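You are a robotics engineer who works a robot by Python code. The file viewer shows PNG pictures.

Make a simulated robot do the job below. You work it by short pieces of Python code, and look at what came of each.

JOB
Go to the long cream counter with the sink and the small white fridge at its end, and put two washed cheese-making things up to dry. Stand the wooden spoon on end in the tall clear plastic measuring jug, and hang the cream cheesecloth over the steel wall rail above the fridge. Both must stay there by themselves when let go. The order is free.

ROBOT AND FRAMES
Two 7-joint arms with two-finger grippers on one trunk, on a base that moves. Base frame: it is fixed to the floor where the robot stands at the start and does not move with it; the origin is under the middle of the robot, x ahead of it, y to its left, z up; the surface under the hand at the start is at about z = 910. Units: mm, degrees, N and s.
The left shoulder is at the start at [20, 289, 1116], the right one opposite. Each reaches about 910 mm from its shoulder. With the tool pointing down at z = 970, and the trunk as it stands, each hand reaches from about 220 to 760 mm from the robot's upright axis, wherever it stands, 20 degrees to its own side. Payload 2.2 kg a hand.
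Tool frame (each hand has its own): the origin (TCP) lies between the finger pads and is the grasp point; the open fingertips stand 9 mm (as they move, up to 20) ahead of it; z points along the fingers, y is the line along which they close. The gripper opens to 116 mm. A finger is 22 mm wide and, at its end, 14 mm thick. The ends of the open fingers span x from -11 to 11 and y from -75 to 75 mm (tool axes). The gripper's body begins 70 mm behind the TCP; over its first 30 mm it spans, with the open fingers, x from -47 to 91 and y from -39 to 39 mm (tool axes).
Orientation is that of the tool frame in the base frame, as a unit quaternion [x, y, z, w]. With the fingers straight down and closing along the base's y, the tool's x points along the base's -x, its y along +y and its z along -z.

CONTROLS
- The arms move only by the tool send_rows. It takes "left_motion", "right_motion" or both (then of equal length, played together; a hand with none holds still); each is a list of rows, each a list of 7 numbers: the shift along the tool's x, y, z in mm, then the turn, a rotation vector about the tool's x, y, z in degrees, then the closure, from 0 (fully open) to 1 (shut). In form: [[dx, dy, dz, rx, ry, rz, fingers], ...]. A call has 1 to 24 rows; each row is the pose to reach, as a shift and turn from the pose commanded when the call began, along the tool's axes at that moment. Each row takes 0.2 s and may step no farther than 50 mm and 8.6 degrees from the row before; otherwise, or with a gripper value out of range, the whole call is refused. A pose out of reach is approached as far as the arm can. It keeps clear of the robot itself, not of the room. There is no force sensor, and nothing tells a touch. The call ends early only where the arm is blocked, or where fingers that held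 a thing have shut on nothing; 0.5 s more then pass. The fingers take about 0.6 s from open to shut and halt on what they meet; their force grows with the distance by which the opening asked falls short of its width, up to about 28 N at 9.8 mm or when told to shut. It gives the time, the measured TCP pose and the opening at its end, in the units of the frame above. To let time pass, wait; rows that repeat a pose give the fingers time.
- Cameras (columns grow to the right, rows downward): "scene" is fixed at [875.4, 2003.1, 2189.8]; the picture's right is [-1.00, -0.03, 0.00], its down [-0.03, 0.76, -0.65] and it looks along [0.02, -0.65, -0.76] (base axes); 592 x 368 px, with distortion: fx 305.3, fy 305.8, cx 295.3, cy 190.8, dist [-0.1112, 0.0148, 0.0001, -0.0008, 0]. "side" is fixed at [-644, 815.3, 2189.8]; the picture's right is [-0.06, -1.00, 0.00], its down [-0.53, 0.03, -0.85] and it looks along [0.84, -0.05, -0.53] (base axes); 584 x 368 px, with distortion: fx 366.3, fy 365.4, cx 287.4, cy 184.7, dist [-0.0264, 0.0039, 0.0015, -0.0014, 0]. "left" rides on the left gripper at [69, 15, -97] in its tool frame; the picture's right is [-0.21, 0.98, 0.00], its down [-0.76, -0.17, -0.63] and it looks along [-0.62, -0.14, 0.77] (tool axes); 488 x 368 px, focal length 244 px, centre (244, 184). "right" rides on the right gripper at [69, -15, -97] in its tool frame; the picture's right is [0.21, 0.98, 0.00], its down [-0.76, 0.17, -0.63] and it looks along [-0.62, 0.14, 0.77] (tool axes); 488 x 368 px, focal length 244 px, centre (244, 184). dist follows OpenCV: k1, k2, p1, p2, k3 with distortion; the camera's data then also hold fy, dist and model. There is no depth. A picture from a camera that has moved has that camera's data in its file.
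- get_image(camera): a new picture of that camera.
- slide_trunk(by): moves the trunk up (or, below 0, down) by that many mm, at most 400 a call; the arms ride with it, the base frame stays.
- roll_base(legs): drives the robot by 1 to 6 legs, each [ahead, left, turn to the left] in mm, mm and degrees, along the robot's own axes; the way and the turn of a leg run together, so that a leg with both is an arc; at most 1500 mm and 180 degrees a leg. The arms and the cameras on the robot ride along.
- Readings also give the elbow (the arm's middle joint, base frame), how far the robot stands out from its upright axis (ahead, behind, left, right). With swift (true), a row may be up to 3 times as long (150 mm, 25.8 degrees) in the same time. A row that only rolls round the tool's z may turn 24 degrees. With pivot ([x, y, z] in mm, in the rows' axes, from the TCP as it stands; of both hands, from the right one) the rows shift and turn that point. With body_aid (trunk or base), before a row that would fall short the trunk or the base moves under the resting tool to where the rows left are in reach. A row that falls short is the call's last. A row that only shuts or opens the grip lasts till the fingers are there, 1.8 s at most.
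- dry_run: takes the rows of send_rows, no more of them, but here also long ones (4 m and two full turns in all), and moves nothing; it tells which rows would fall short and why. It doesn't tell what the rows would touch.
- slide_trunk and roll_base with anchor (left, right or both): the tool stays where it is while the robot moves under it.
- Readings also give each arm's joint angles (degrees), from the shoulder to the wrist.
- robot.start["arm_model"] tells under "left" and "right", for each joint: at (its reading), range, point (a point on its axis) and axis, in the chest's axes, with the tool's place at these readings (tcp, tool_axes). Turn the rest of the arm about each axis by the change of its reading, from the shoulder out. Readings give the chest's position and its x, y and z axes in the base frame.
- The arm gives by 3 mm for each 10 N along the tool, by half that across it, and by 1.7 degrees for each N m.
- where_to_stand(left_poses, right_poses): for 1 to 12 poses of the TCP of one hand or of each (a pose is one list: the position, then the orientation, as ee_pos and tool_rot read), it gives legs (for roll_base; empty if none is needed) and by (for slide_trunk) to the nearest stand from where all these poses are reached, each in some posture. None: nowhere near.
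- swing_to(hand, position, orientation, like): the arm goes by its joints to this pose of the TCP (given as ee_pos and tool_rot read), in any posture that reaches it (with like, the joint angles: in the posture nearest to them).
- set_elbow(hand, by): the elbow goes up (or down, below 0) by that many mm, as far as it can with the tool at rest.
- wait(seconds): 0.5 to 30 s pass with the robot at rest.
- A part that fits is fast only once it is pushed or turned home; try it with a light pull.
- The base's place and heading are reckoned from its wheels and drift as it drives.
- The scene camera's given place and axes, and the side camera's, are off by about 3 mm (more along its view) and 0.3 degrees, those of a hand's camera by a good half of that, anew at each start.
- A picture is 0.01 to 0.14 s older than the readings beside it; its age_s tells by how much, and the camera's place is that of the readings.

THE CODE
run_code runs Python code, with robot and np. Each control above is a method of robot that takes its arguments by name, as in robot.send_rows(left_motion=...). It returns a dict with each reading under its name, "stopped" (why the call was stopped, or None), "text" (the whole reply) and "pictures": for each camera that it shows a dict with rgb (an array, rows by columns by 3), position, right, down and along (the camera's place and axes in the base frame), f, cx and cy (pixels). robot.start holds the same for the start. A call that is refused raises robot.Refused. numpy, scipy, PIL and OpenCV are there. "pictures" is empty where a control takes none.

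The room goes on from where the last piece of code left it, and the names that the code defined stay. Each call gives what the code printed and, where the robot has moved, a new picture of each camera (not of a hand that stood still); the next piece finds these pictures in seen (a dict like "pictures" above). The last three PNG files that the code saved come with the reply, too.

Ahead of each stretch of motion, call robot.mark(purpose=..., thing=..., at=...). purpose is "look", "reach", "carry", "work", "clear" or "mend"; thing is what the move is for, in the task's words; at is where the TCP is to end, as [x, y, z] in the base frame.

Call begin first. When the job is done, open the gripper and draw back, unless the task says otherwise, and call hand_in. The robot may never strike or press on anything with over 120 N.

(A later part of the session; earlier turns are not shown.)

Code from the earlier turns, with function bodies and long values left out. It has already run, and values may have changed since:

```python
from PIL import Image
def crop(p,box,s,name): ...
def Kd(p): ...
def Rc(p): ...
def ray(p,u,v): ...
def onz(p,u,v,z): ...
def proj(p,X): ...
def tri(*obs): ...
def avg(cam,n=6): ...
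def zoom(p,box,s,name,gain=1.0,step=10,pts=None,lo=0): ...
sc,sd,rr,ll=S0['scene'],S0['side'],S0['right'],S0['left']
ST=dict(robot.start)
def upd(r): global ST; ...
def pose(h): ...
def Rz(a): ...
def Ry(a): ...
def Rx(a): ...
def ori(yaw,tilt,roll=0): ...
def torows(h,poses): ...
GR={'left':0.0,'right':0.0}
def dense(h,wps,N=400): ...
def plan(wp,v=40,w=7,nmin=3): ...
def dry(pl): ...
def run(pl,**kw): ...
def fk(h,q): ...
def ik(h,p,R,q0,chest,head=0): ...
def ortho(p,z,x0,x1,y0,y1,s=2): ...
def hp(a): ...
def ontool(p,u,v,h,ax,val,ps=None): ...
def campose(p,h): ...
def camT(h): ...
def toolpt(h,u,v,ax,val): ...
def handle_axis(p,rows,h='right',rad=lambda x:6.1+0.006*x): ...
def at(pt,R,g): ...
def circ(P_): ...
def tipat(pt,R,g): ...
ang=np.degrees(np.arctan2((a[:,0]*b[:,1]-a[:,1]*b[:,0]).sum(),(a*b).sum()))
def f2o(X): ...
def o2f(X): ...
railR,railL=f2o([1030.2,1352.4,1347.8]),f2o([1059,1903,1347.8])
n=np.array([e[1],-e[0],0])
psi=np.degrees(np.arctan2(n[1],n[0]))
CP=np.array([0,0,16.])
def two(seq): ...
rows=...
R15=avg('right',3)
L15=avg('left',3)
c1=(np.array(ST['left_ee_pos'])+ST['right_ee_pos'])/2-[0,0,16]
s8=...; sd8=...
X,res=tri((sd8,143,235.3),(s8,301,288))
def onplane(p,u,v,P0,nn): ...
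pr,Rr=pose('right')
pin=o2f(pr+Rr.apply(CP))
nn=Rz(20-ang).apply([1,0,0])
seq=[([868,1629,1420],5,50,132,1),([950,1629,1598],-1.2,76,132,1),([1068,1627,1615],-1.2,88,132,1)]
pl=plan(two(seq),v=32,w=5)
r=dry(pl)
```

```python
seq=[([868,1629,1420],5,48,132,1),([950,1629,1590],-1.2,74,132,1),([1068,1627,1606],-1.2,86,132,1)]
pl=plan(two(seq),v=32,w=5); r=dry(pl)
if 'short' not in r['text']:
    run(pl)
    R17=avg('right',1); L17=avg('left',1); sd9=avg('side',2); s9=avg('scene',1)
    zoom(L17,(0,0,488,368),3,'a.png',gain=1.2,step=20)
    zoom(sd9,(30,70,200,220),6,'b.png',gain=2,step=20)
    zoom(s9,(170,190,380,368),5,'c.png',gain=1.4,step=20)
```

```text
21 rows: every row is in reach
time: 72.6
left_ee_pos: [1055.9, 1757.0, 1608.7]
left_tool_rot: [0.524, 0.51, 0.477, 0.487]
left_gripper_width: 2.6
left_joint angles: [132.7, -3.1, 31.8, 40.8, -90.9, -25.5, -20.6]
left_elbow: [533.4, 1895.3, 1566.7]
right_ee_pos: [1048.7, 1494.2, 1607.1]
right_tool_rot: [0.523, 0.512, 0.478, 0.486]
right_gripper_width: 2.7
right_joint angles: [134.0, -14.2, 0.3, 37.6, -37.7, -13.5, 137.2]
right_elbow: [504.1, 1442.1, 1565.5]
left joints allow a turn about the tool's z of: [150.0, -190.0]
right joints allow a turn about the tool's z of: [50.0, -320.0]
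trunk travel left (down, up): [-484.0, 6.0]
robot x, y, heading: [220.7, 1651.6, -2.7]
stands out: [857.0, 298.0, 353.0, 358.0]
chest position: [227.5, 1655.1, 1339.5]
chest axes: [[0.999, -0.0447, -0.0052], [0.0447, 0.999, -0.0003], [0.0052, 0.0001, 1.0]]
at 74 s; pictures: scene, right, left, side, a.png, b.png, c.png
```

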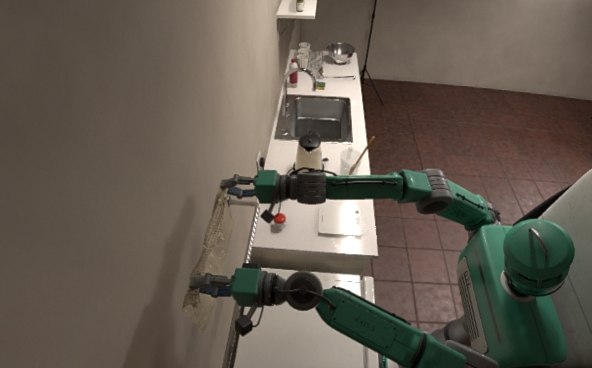

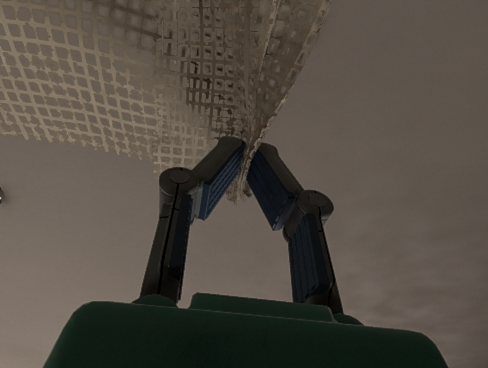

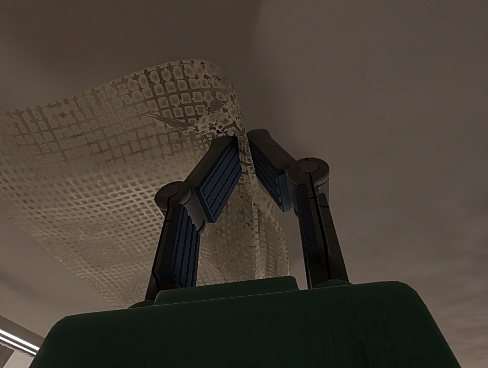

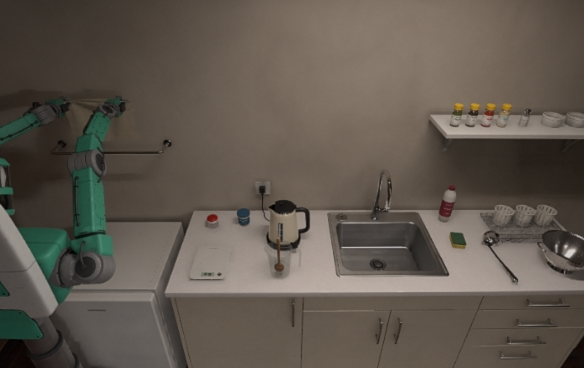

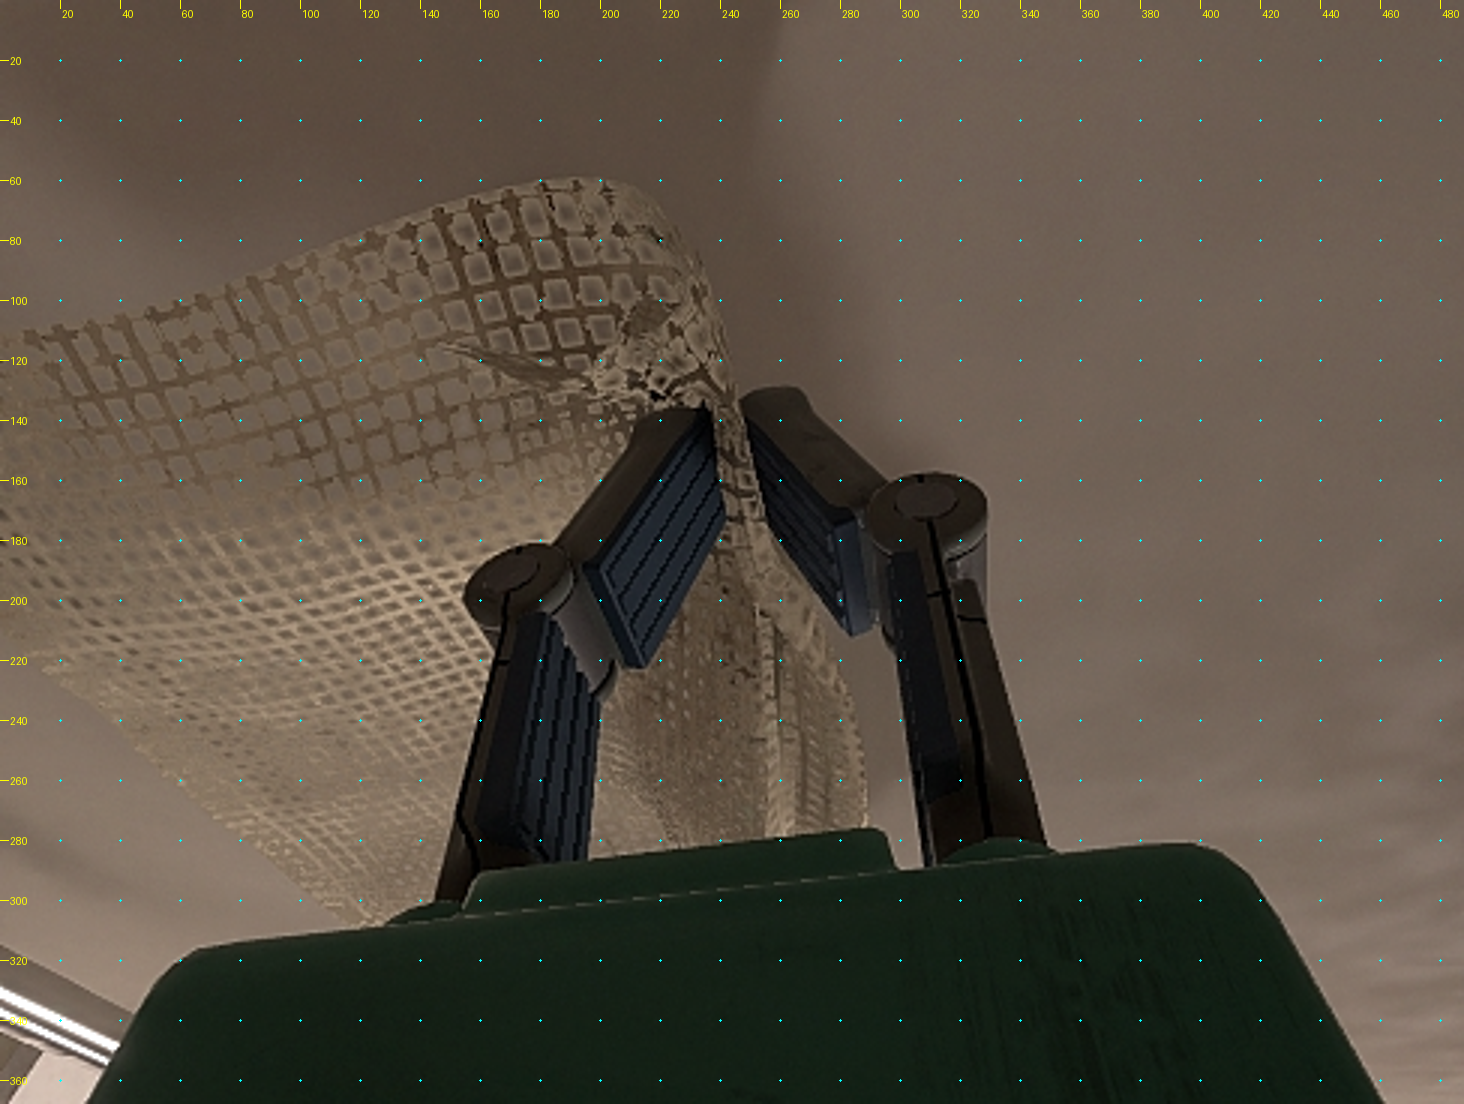

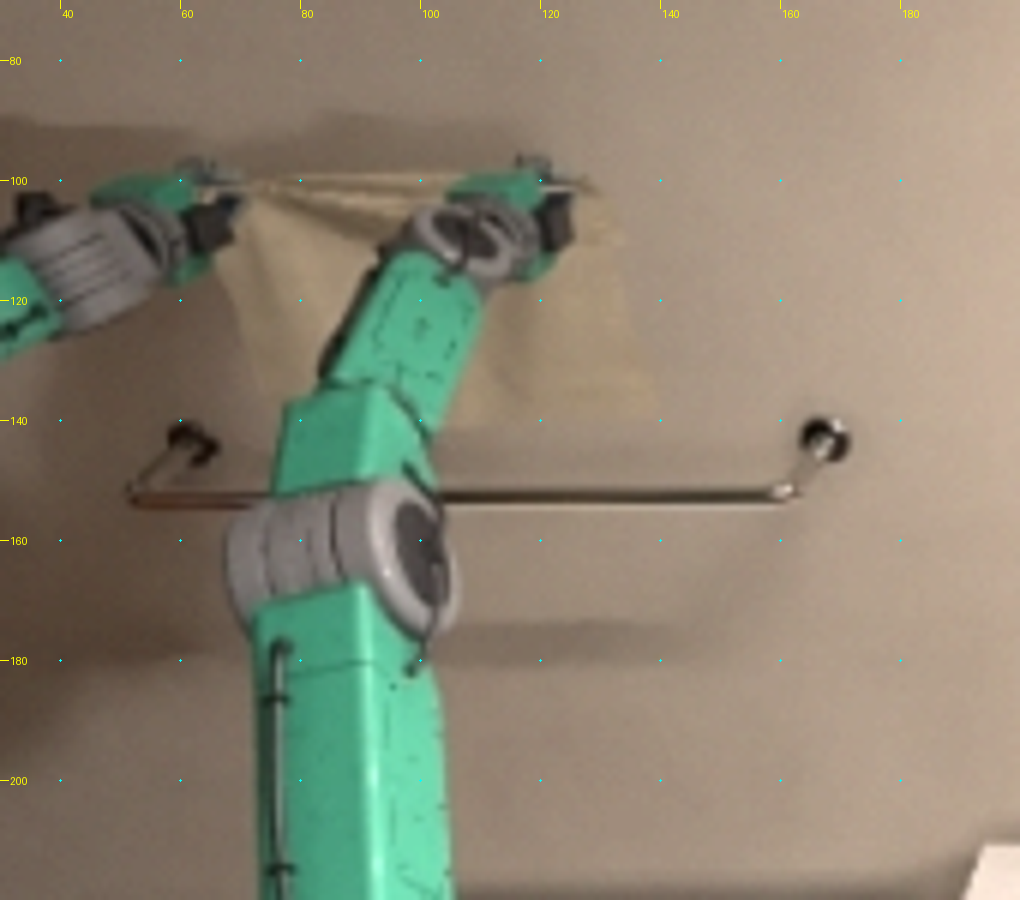

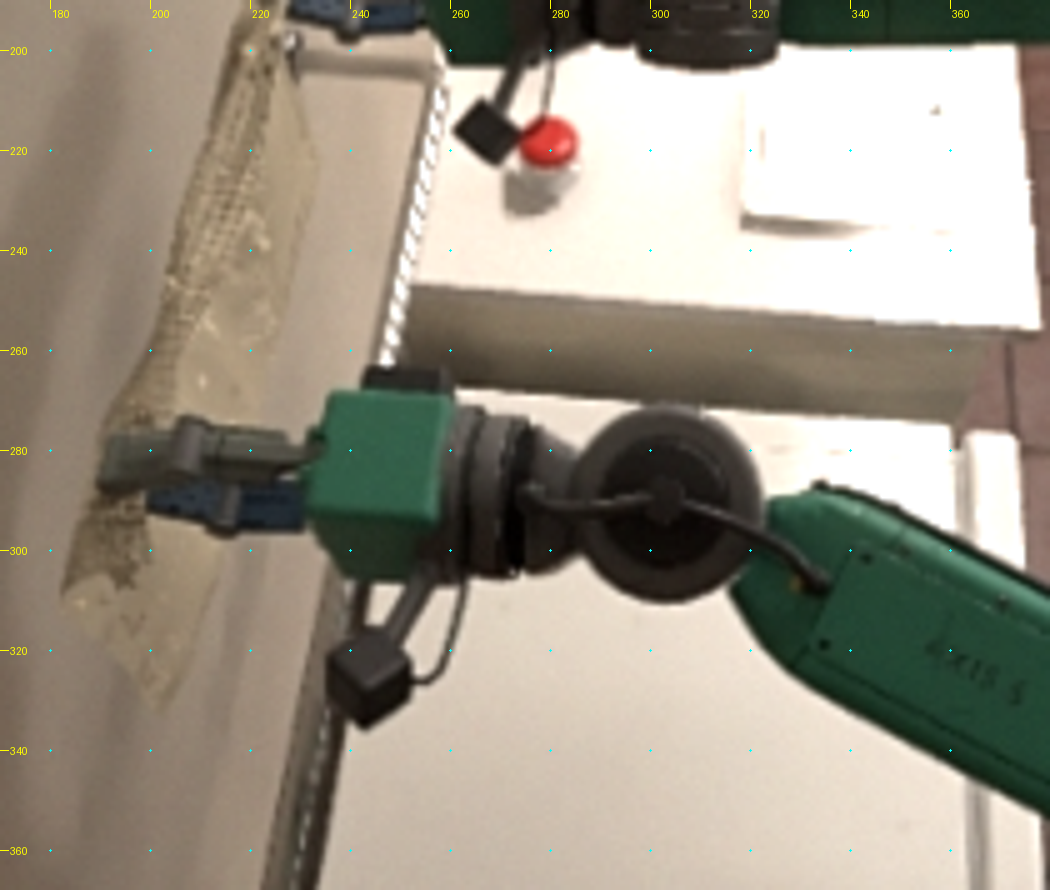

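```python
X,res=tri((sd9,140,139.5),(s9,233.5,222)); print('hem right',f2o(X),res)
rail=np.array([railR+(railL-railR)*t for t in np.linspace(0,1,45)])
zoom(L17,(0,268,120,368),7,'a.png',gain=1.4,pts=rail[:22])
seq=[([1062,1627,1520],-1.2,78,133,1),([1022,1628,1432],-1.2,64,133,1),([990,1629,1385],-1.2,55,133,1),([981,1629,1338],-1.2,50,133,1)]
pl=plan(two(seq),v=20,w=4); r=dry(pl)
print(np.array([p+R.apply(CP) for p,R,g in pl['right']]))
```

```text
hem right [1079.79 1463.73 1397.6 ] [0.2, 0.2]
16 rows: every row is in reach
[[1064.59 1493.9  1598.35]
 [1064.18 1493.9  1583.1 ]
 [1063.12 1493.93 1563.23]
 [1061.56 1493.97 1543.32]
 [1059.58 1494.02 1523.38]
 [1055.53 1494.12 1503.4 ]
 [1048.05 1494.3  1484.24]
 [1038.82 1494.53 1465.84]
 [1028.62 1494.78 1447.9 ]
 [1018.04 1495.06 1430.03]
 [1005.94 1495.46 1413.34]
 [ 993.12 1495.9  1397.  ]
 [ 985.2  1496.03 1378.  ]
 [ 980.43 1496.04 1358.19]
 [ 978.57 1496.03 1344.76]
 [ 978.21 1496.03 1338.  ]]
at 74 s; pictures: scene, side, a.png
```

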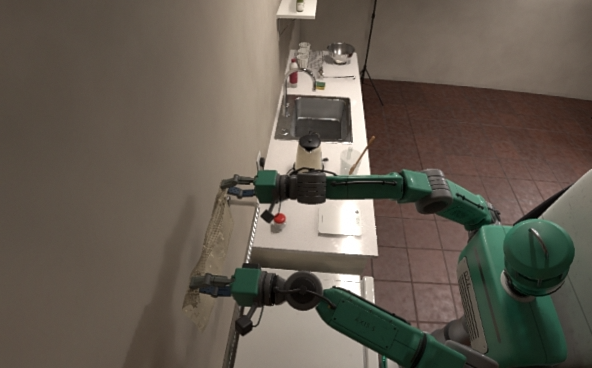

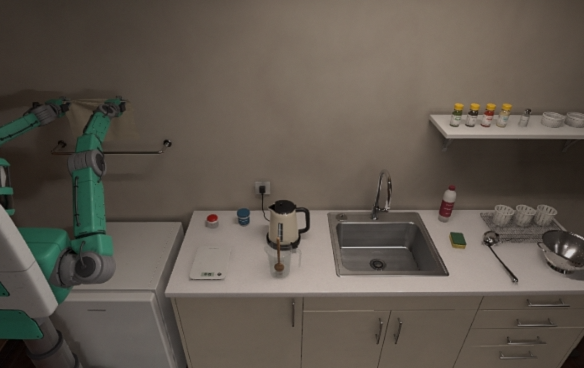

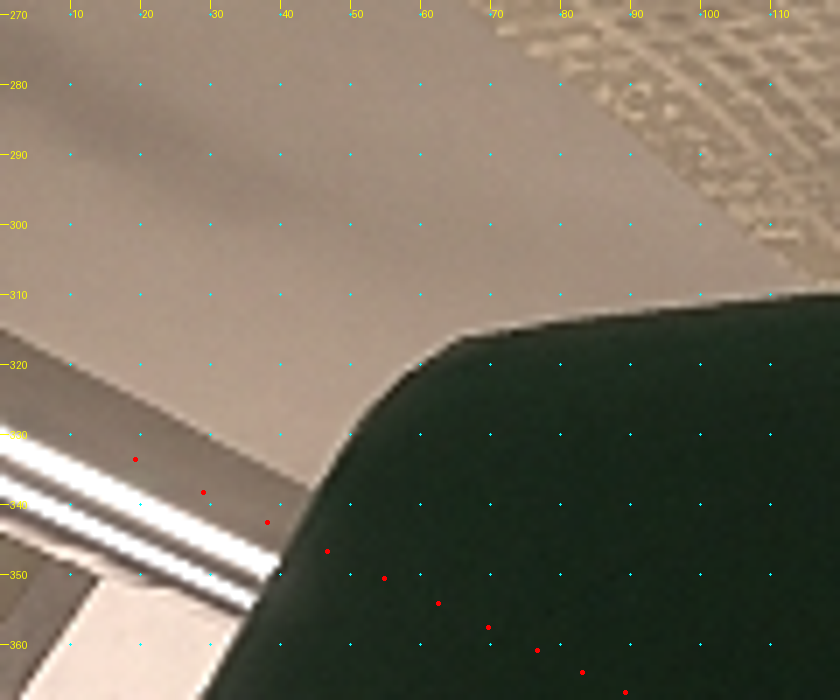

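```python
seq=[([1058,1627,1525],-1.2,78,133,1),([1008,1628,1447],-1.2,64,133.5,1),([984,1629,1395],-1.2,55,134,1),([979,1629,1338],-1.2,50,134,1)]
pl=plan(two(seq),v=20,w=4); r=dry(pl)
if 'short' not in r['text']:
    run(pl)
    R18=avg('right',1); L18=avg('left',1); sd10=avg('side',2); s10=avg('scene',1)
    zoom(L18,(0,0,488,368),3,'a.png',gain=1.3,step=20,pts=rail[:42])
    zoom(sd10,(30,90,200,220),7,'b.png',gain=2,step=20)
    zoom(s10,(190,190,380,368),6,'c.png',gain=1.4,step=20)
```

```text
16 rows: every row is in reach
time: 78.7
left_ee_pos: [968.2, 1764.3, 1347.3]
left_tool_rot: [0.648, 0.634, 0.293, 0.303]
left_gripper_width: 2.6
left_joint angles: [134.0, 5.9, 35.4, 74.7, -79.5, -36.1, -22.3]
left_elbow: [532.3, 1948.7, 1576.0]
right_ee_pos: [963.3, 1495.9, 1347.3]
right_tool_rot: [0.647, 0.634, 0.296, 0.304]
right_gripper_width: 2.7
right_joint angles: [138.9, -9.1, 13.9, 71.8, -39.2, -21.1, 135.1]
right_elbow: [486.4, 1418.9, 1592.3]
left joints allow a turn about the tool's z of: [150.0, -230.0]
right joints allow a turn about the tool's z of: [60.0, -320.0]
trunk travel left (down, up): [-484.0, 6.0]
robot x, y, heading: [220.7, 1651.6, -2.7]
stands out: [774.0, 298.0, 386.0, 354.0]
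chest position: [227.3, 1655.3, 1339.0]
chest axes: [[0.999, -0.0447, -0.0051], [0.0447, 0.999, -0.0004], [0.0052, 0.0002, 1.0]]
at 80 s; pictures: scene, right, left, side, a.png, b.png, c.png
```

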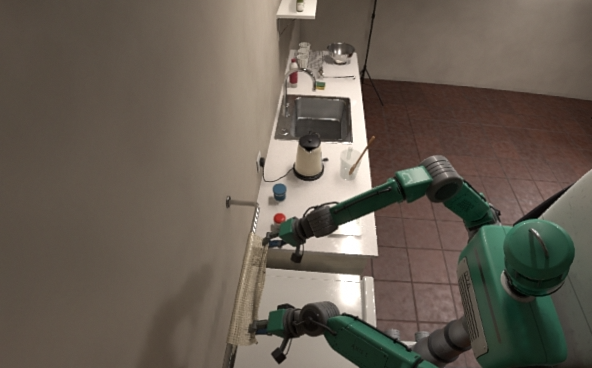

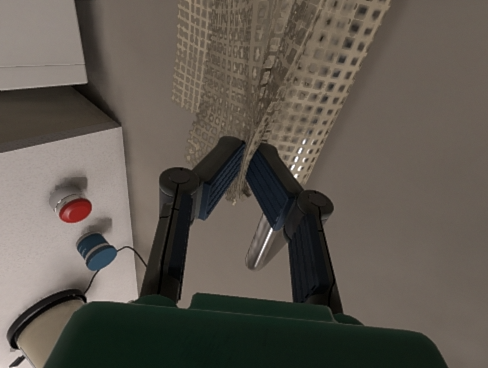

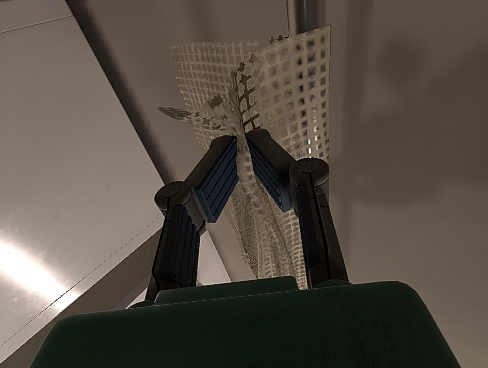

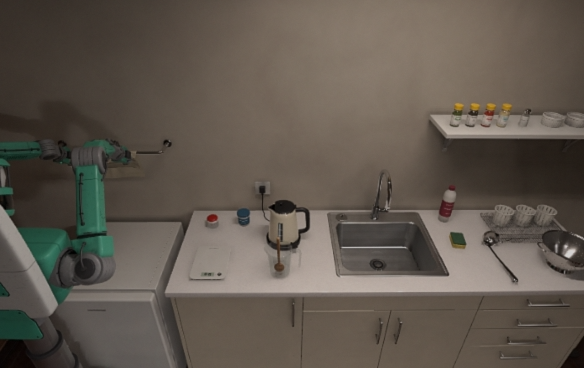

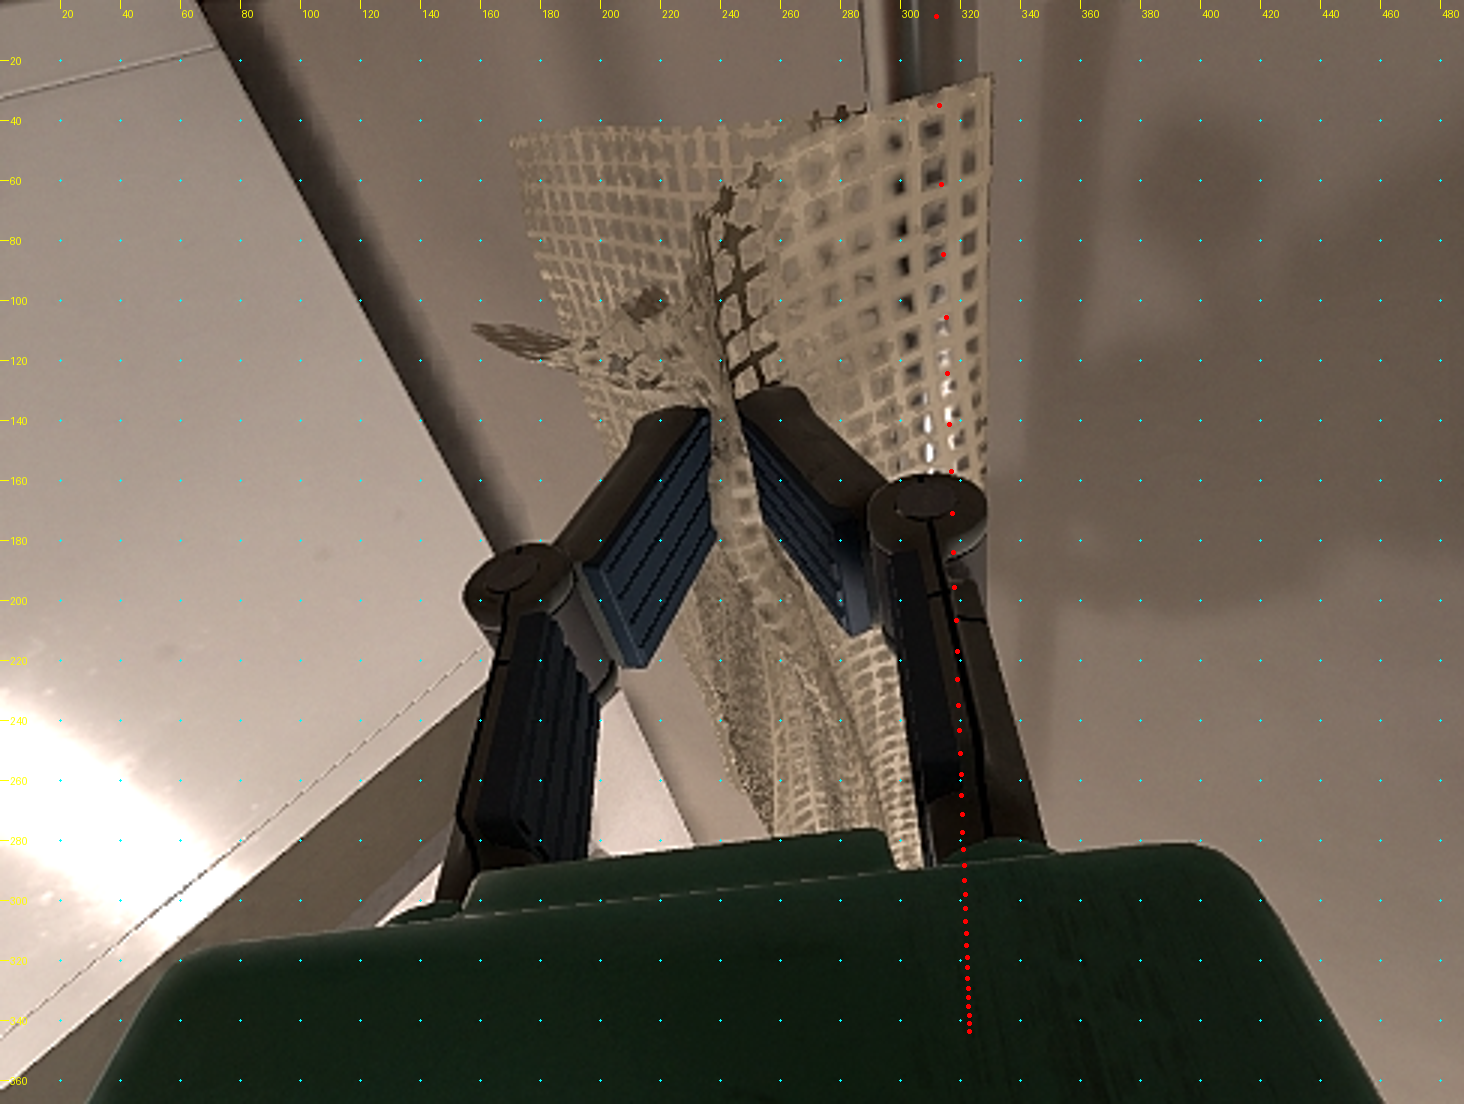

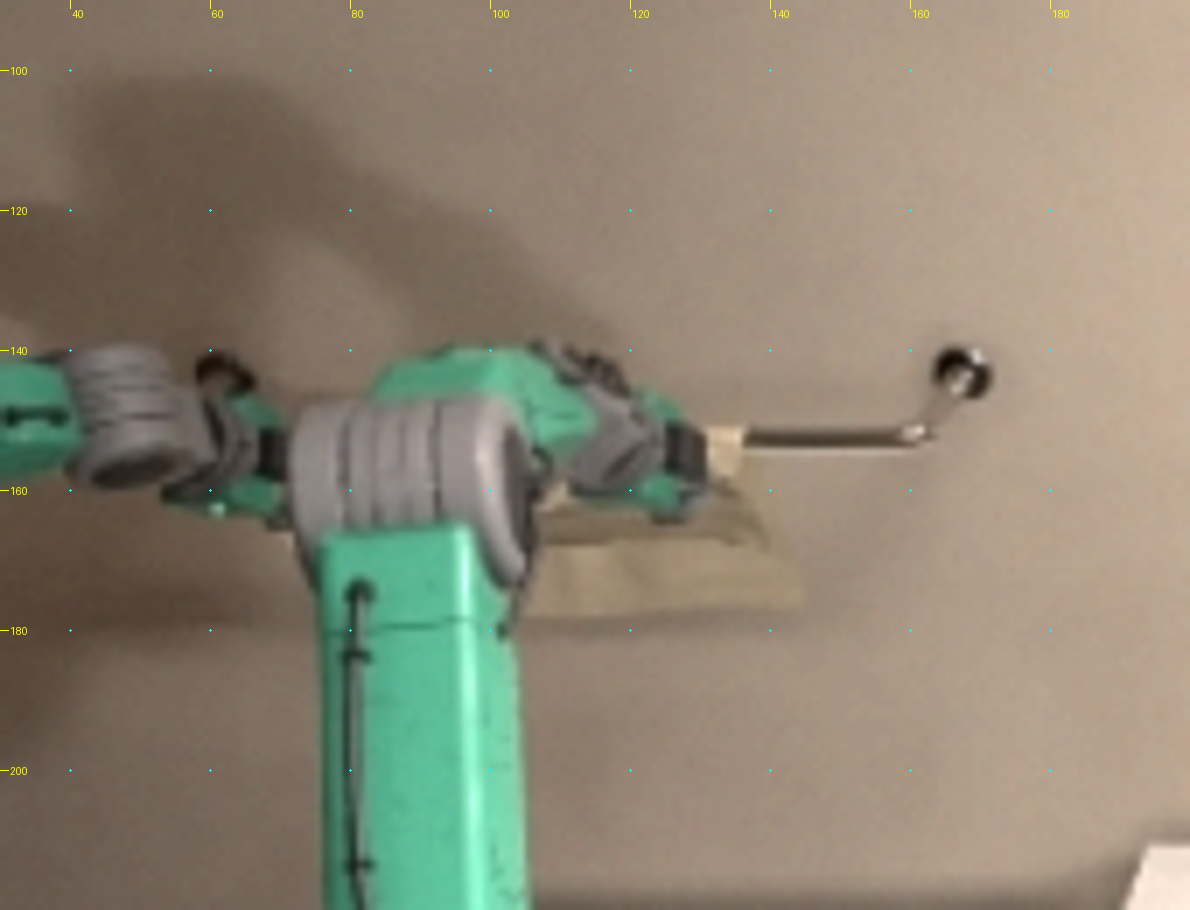

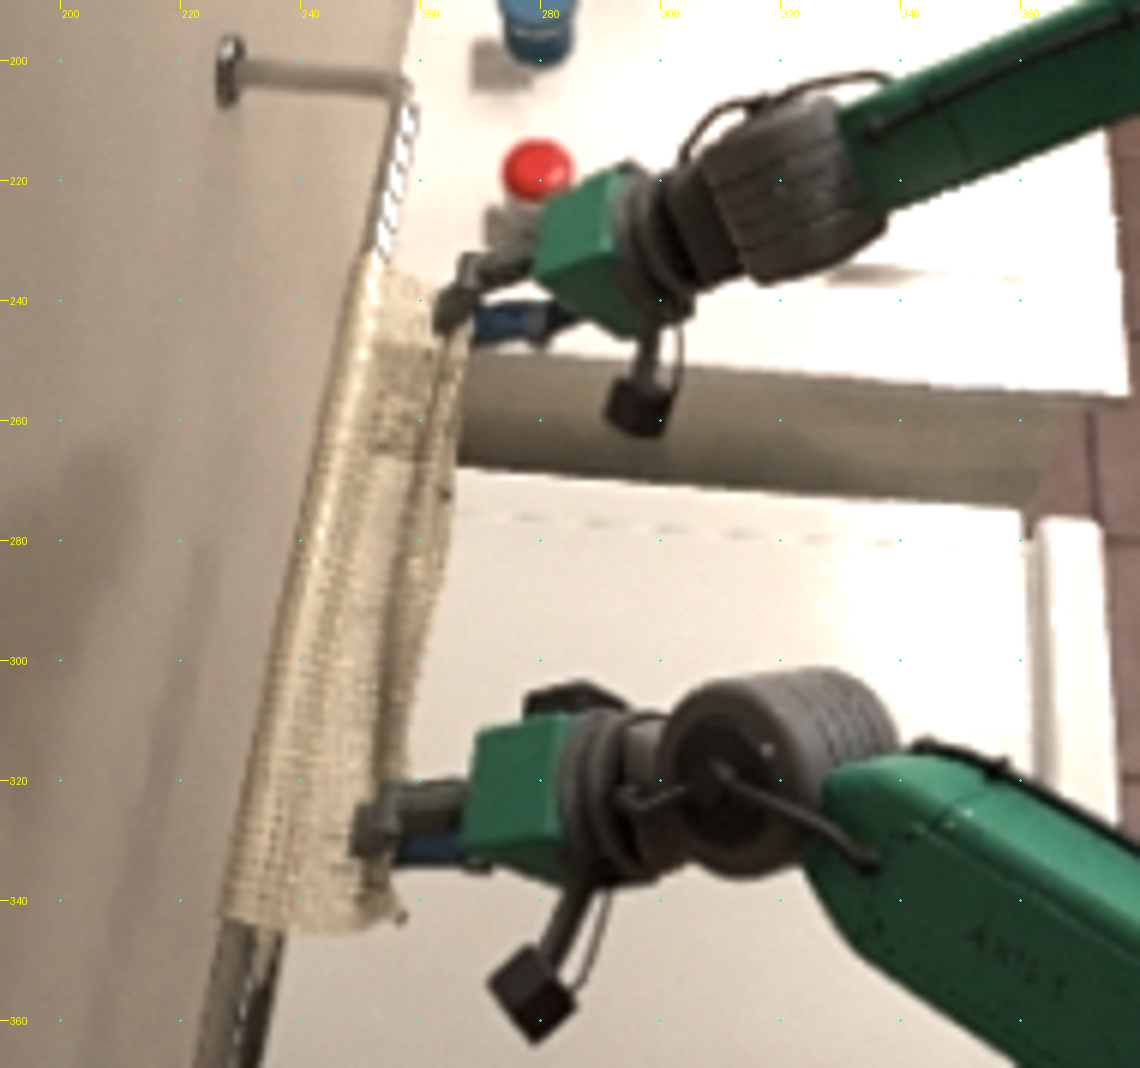

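```python
nw=Rz(-3).apply([1,0,0]); Pb=np.array([1030.2+11,1352.4,1347.8])
print(onplane(sd10,145,176.5,Pb,nw),onplane(sd10,125,177,Pb,nw),onplane(sd10,106,178.3,Pb,nw))
no=Rz(-1.2).apply([1,0,0])
print(onplane(L18,169.5,46,railR+[9,0,0],no),onplane(L18,195,138,railR+[9,0,0],no),onplane(R18,172,100,railR+[9,0,0],no))
```

```text
[1047.09 1464.81 1201.12] [1052.65 1570.95 1198.71] [1058.03 1673.48 1191.34]
[1042.95 1802.99 1207.63] [1040.95 1707.32 1191.9 ] [1035.73 1458.39 1198.91]
at 80 s; pictures: none, as the robot has not moved
```

```python
robot.mark(purpose='clear',thing='cream cheesecloth',at=[790,1440,1400])
Rh=ori(-1.2,50,90)
rows=[[*map(float,Rh.inv().apply(d)),0,0,0,g] for d,g in (([0,0,-3],.9),([-1,0,-6],.75),([-4,0,-8],.6),([-8,0,-8],.55),([-13,0,-6],.55))]
r=upd(robot.send_rows(left_motion=rows,right_motion=rows)); GR['left']=GR['right']=.55; print(r['text'],r['stopped'])
R19=avg('right',1); L19=avg('left',1)
zoom(L19,(0,0,488,368),2.5,'a.png',gain=1.3,step=20)
zoom(R19,(0,0,488,368),2.5,'b.png',gain=1.3,step=20)
```

```text
time: 81.1
left_ee_pos: [955.3, 1764.5, 1341.6]
left_tool_rot: [0.648, 0.634, 0.292, 0.303]
left_gripper_width: 50.6
left_joint angles: [135.8, 5.7, 33.9, 78.5, -81.0, -34.7, -18.6]
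left_elbow: [524.9, 1950.4, 1579.2]
right_ee_pos: [949.8, 1496.2, 1341.6]
right_tool_rot: [0.648, 0.633, 0.294, 0.303]
right_gripper_width: 50.4
right_joint angles: [141.1, -10.3, 12.4, 76.0, -38.8, -18.5, 136.8]
right_elbow: [475.9, 1426.7, 1599.5]
left joints allow a turn about the tool's z of: [150.0, -230.0]
right joints allow a turn about the tool's z of: [50.0, -330.0]
trunk travel left (down, up): [-484.0, 6.0]
robot x, y, heading: [220.7, 1651.6, -2.7]
stands out: [777.0, 298.0, 384.0, 355.0]
chest position: [226.0, 1655.6, 1339.2]
chest axes: [[0.999, -0.0447, -0.0046], [0.0447, 0.999, -0.0005], [0.0046, 0.0003, 1.0]] None
at 82 s; pictures: scene, right, left, side, a.png, b.png
```

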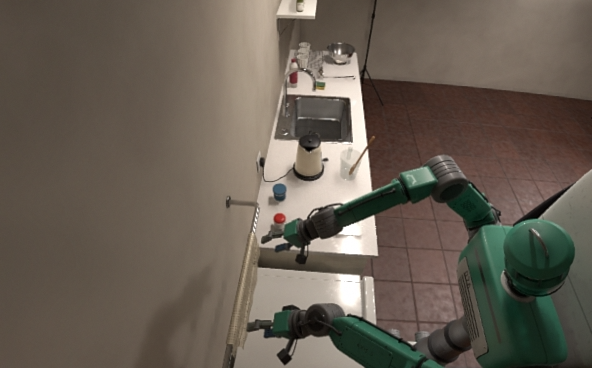

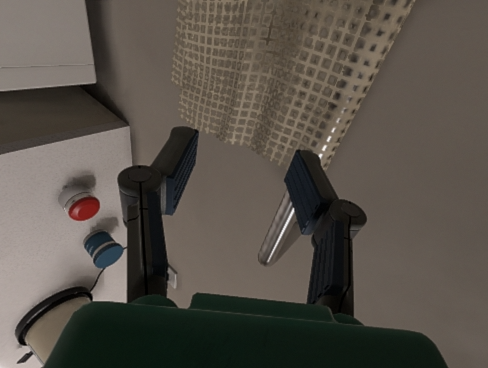

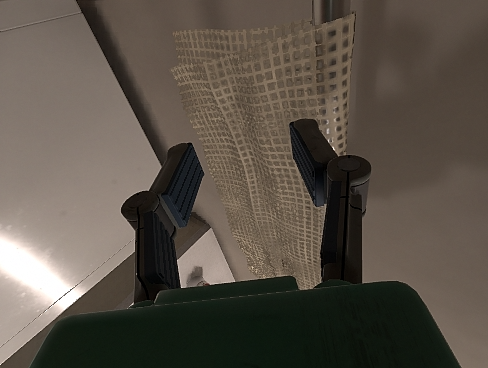

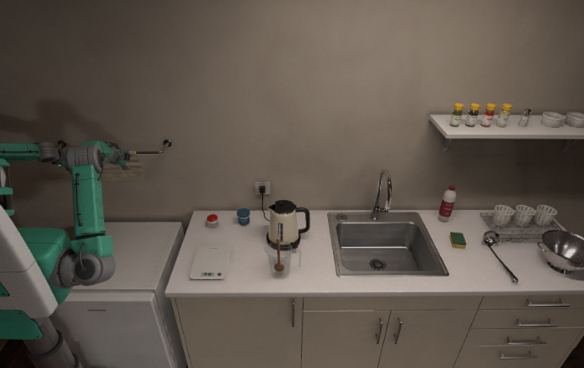

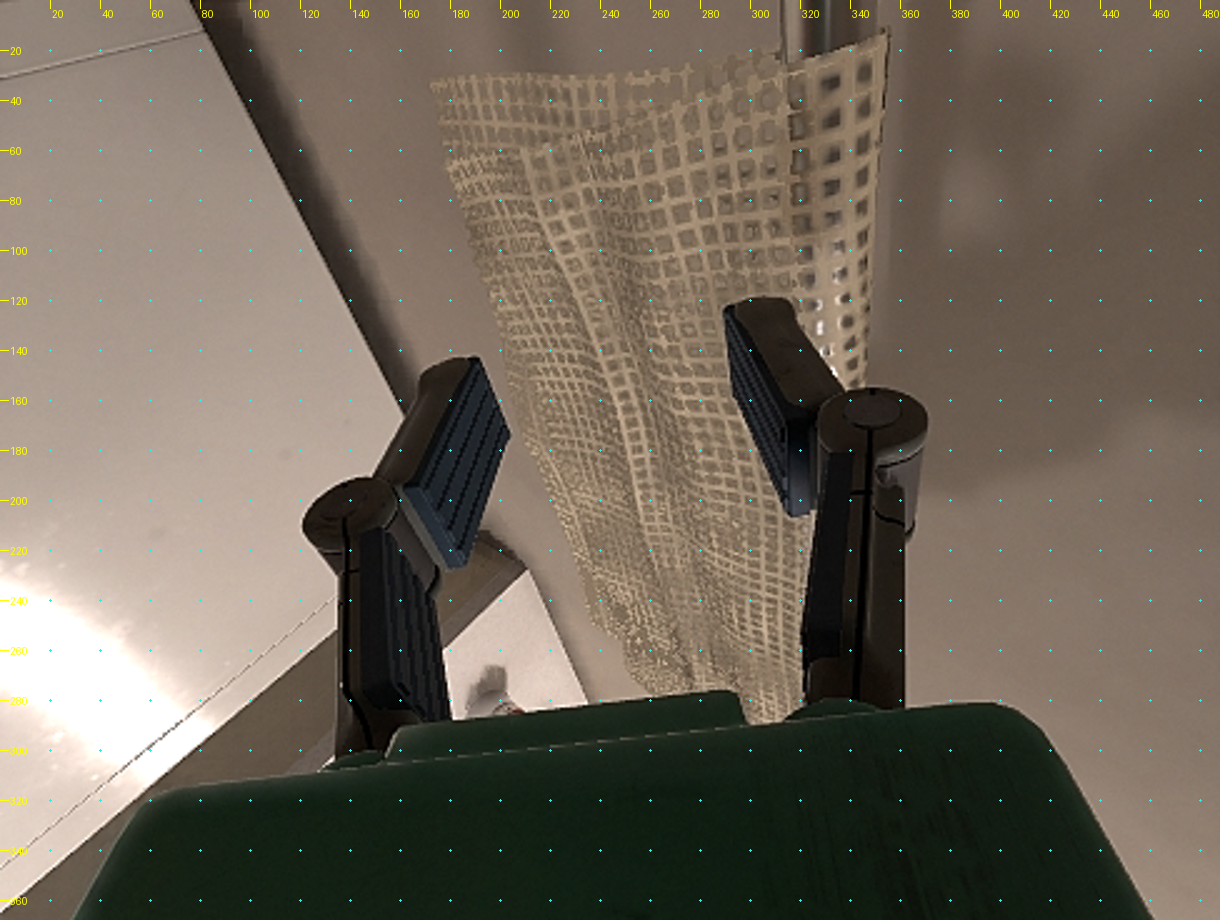

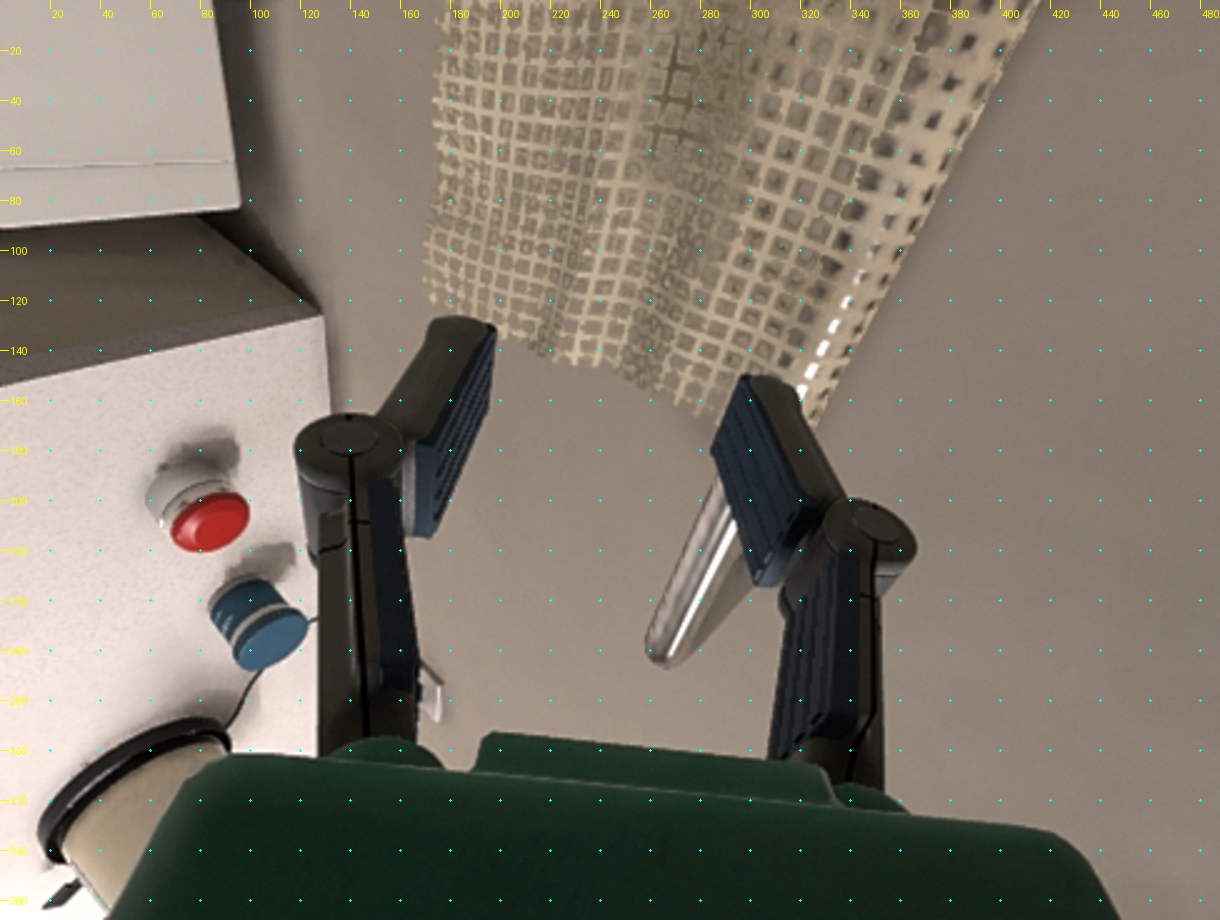

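```python
pl=plan(two([([810,1633,1310],-1.2,42,185,0.0)]),v=32,w=5); r=dry(pl)
if 'short' not in r['text']:
    run(pl)
    La=avg('left',2)
    r=upd(robot.wait(seconds=3))
    Lb=avg('left',2); sdE=avg('side',4); scE=avg('scene',4)
    Image.fromarray(np.clip(np.hstack([La['rgb'],Lb['rgb']])*1.4,0,255).astype(np.uint8)).resize((1756,662),Image.BICUBIC).save('a.png')
    zoom(sdE,(0,0,584,368),3,'b.png',gain=1.5,step=1000)
    Image.fromarray(np.hstack([sc['rgb'][30:,210:400],scE['rgb'][30:,210:400]])).resize((1330,1183),Image.BICUBIC).save('c.png')
```

```text
7 rows: every row is in reach
time: 84.6
left_ee_pos: [801.5, 1816.1, 1319.5]
left_tool_rot: [0.667, 0.652, 0.253, 0.255]
left_gripper_width: 114.6
left_joint angles: [153.8, 13.8, 29.6, 111.7, -85.4, -33.7, -5.5]
left_elbow: [436.9, 2006.7, 1647.3]
right_ee_pos: [795.1, 1446.2, 1321.2]
right_tool_rot: [0.666, 0.653, 0.251, 0.26]
right_gripper_width: 114.1
right_joint angles: [160.7, -7.1, 11.2, 109.9, -36.6, -9.8, 136.6]
right_elbow: [376.5, 1408.1, 1674.0]
left joints allow a turn about the tool's z of: [160.0, -280.0]
right joints allow a turn about the tool's z of: [110.0, -340.0]
trunk travel left (down, up): [-484.0, 6.0]
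robot x, y, heading: [220.6, 1651.6, -2.7]
stands out: [646.0, 299.0, 433.0, 352.0]
chest position: [224.4, 1655.3, 1339.8]
chest axes: [[0.999, -0.0447, -0.0034], [0.0447, 0.999, -0.0005], [0.0034, 0.0003, 1.0]]
at 88 s; pictures: scene, right, left, side, a.png, b.png, c.png
```

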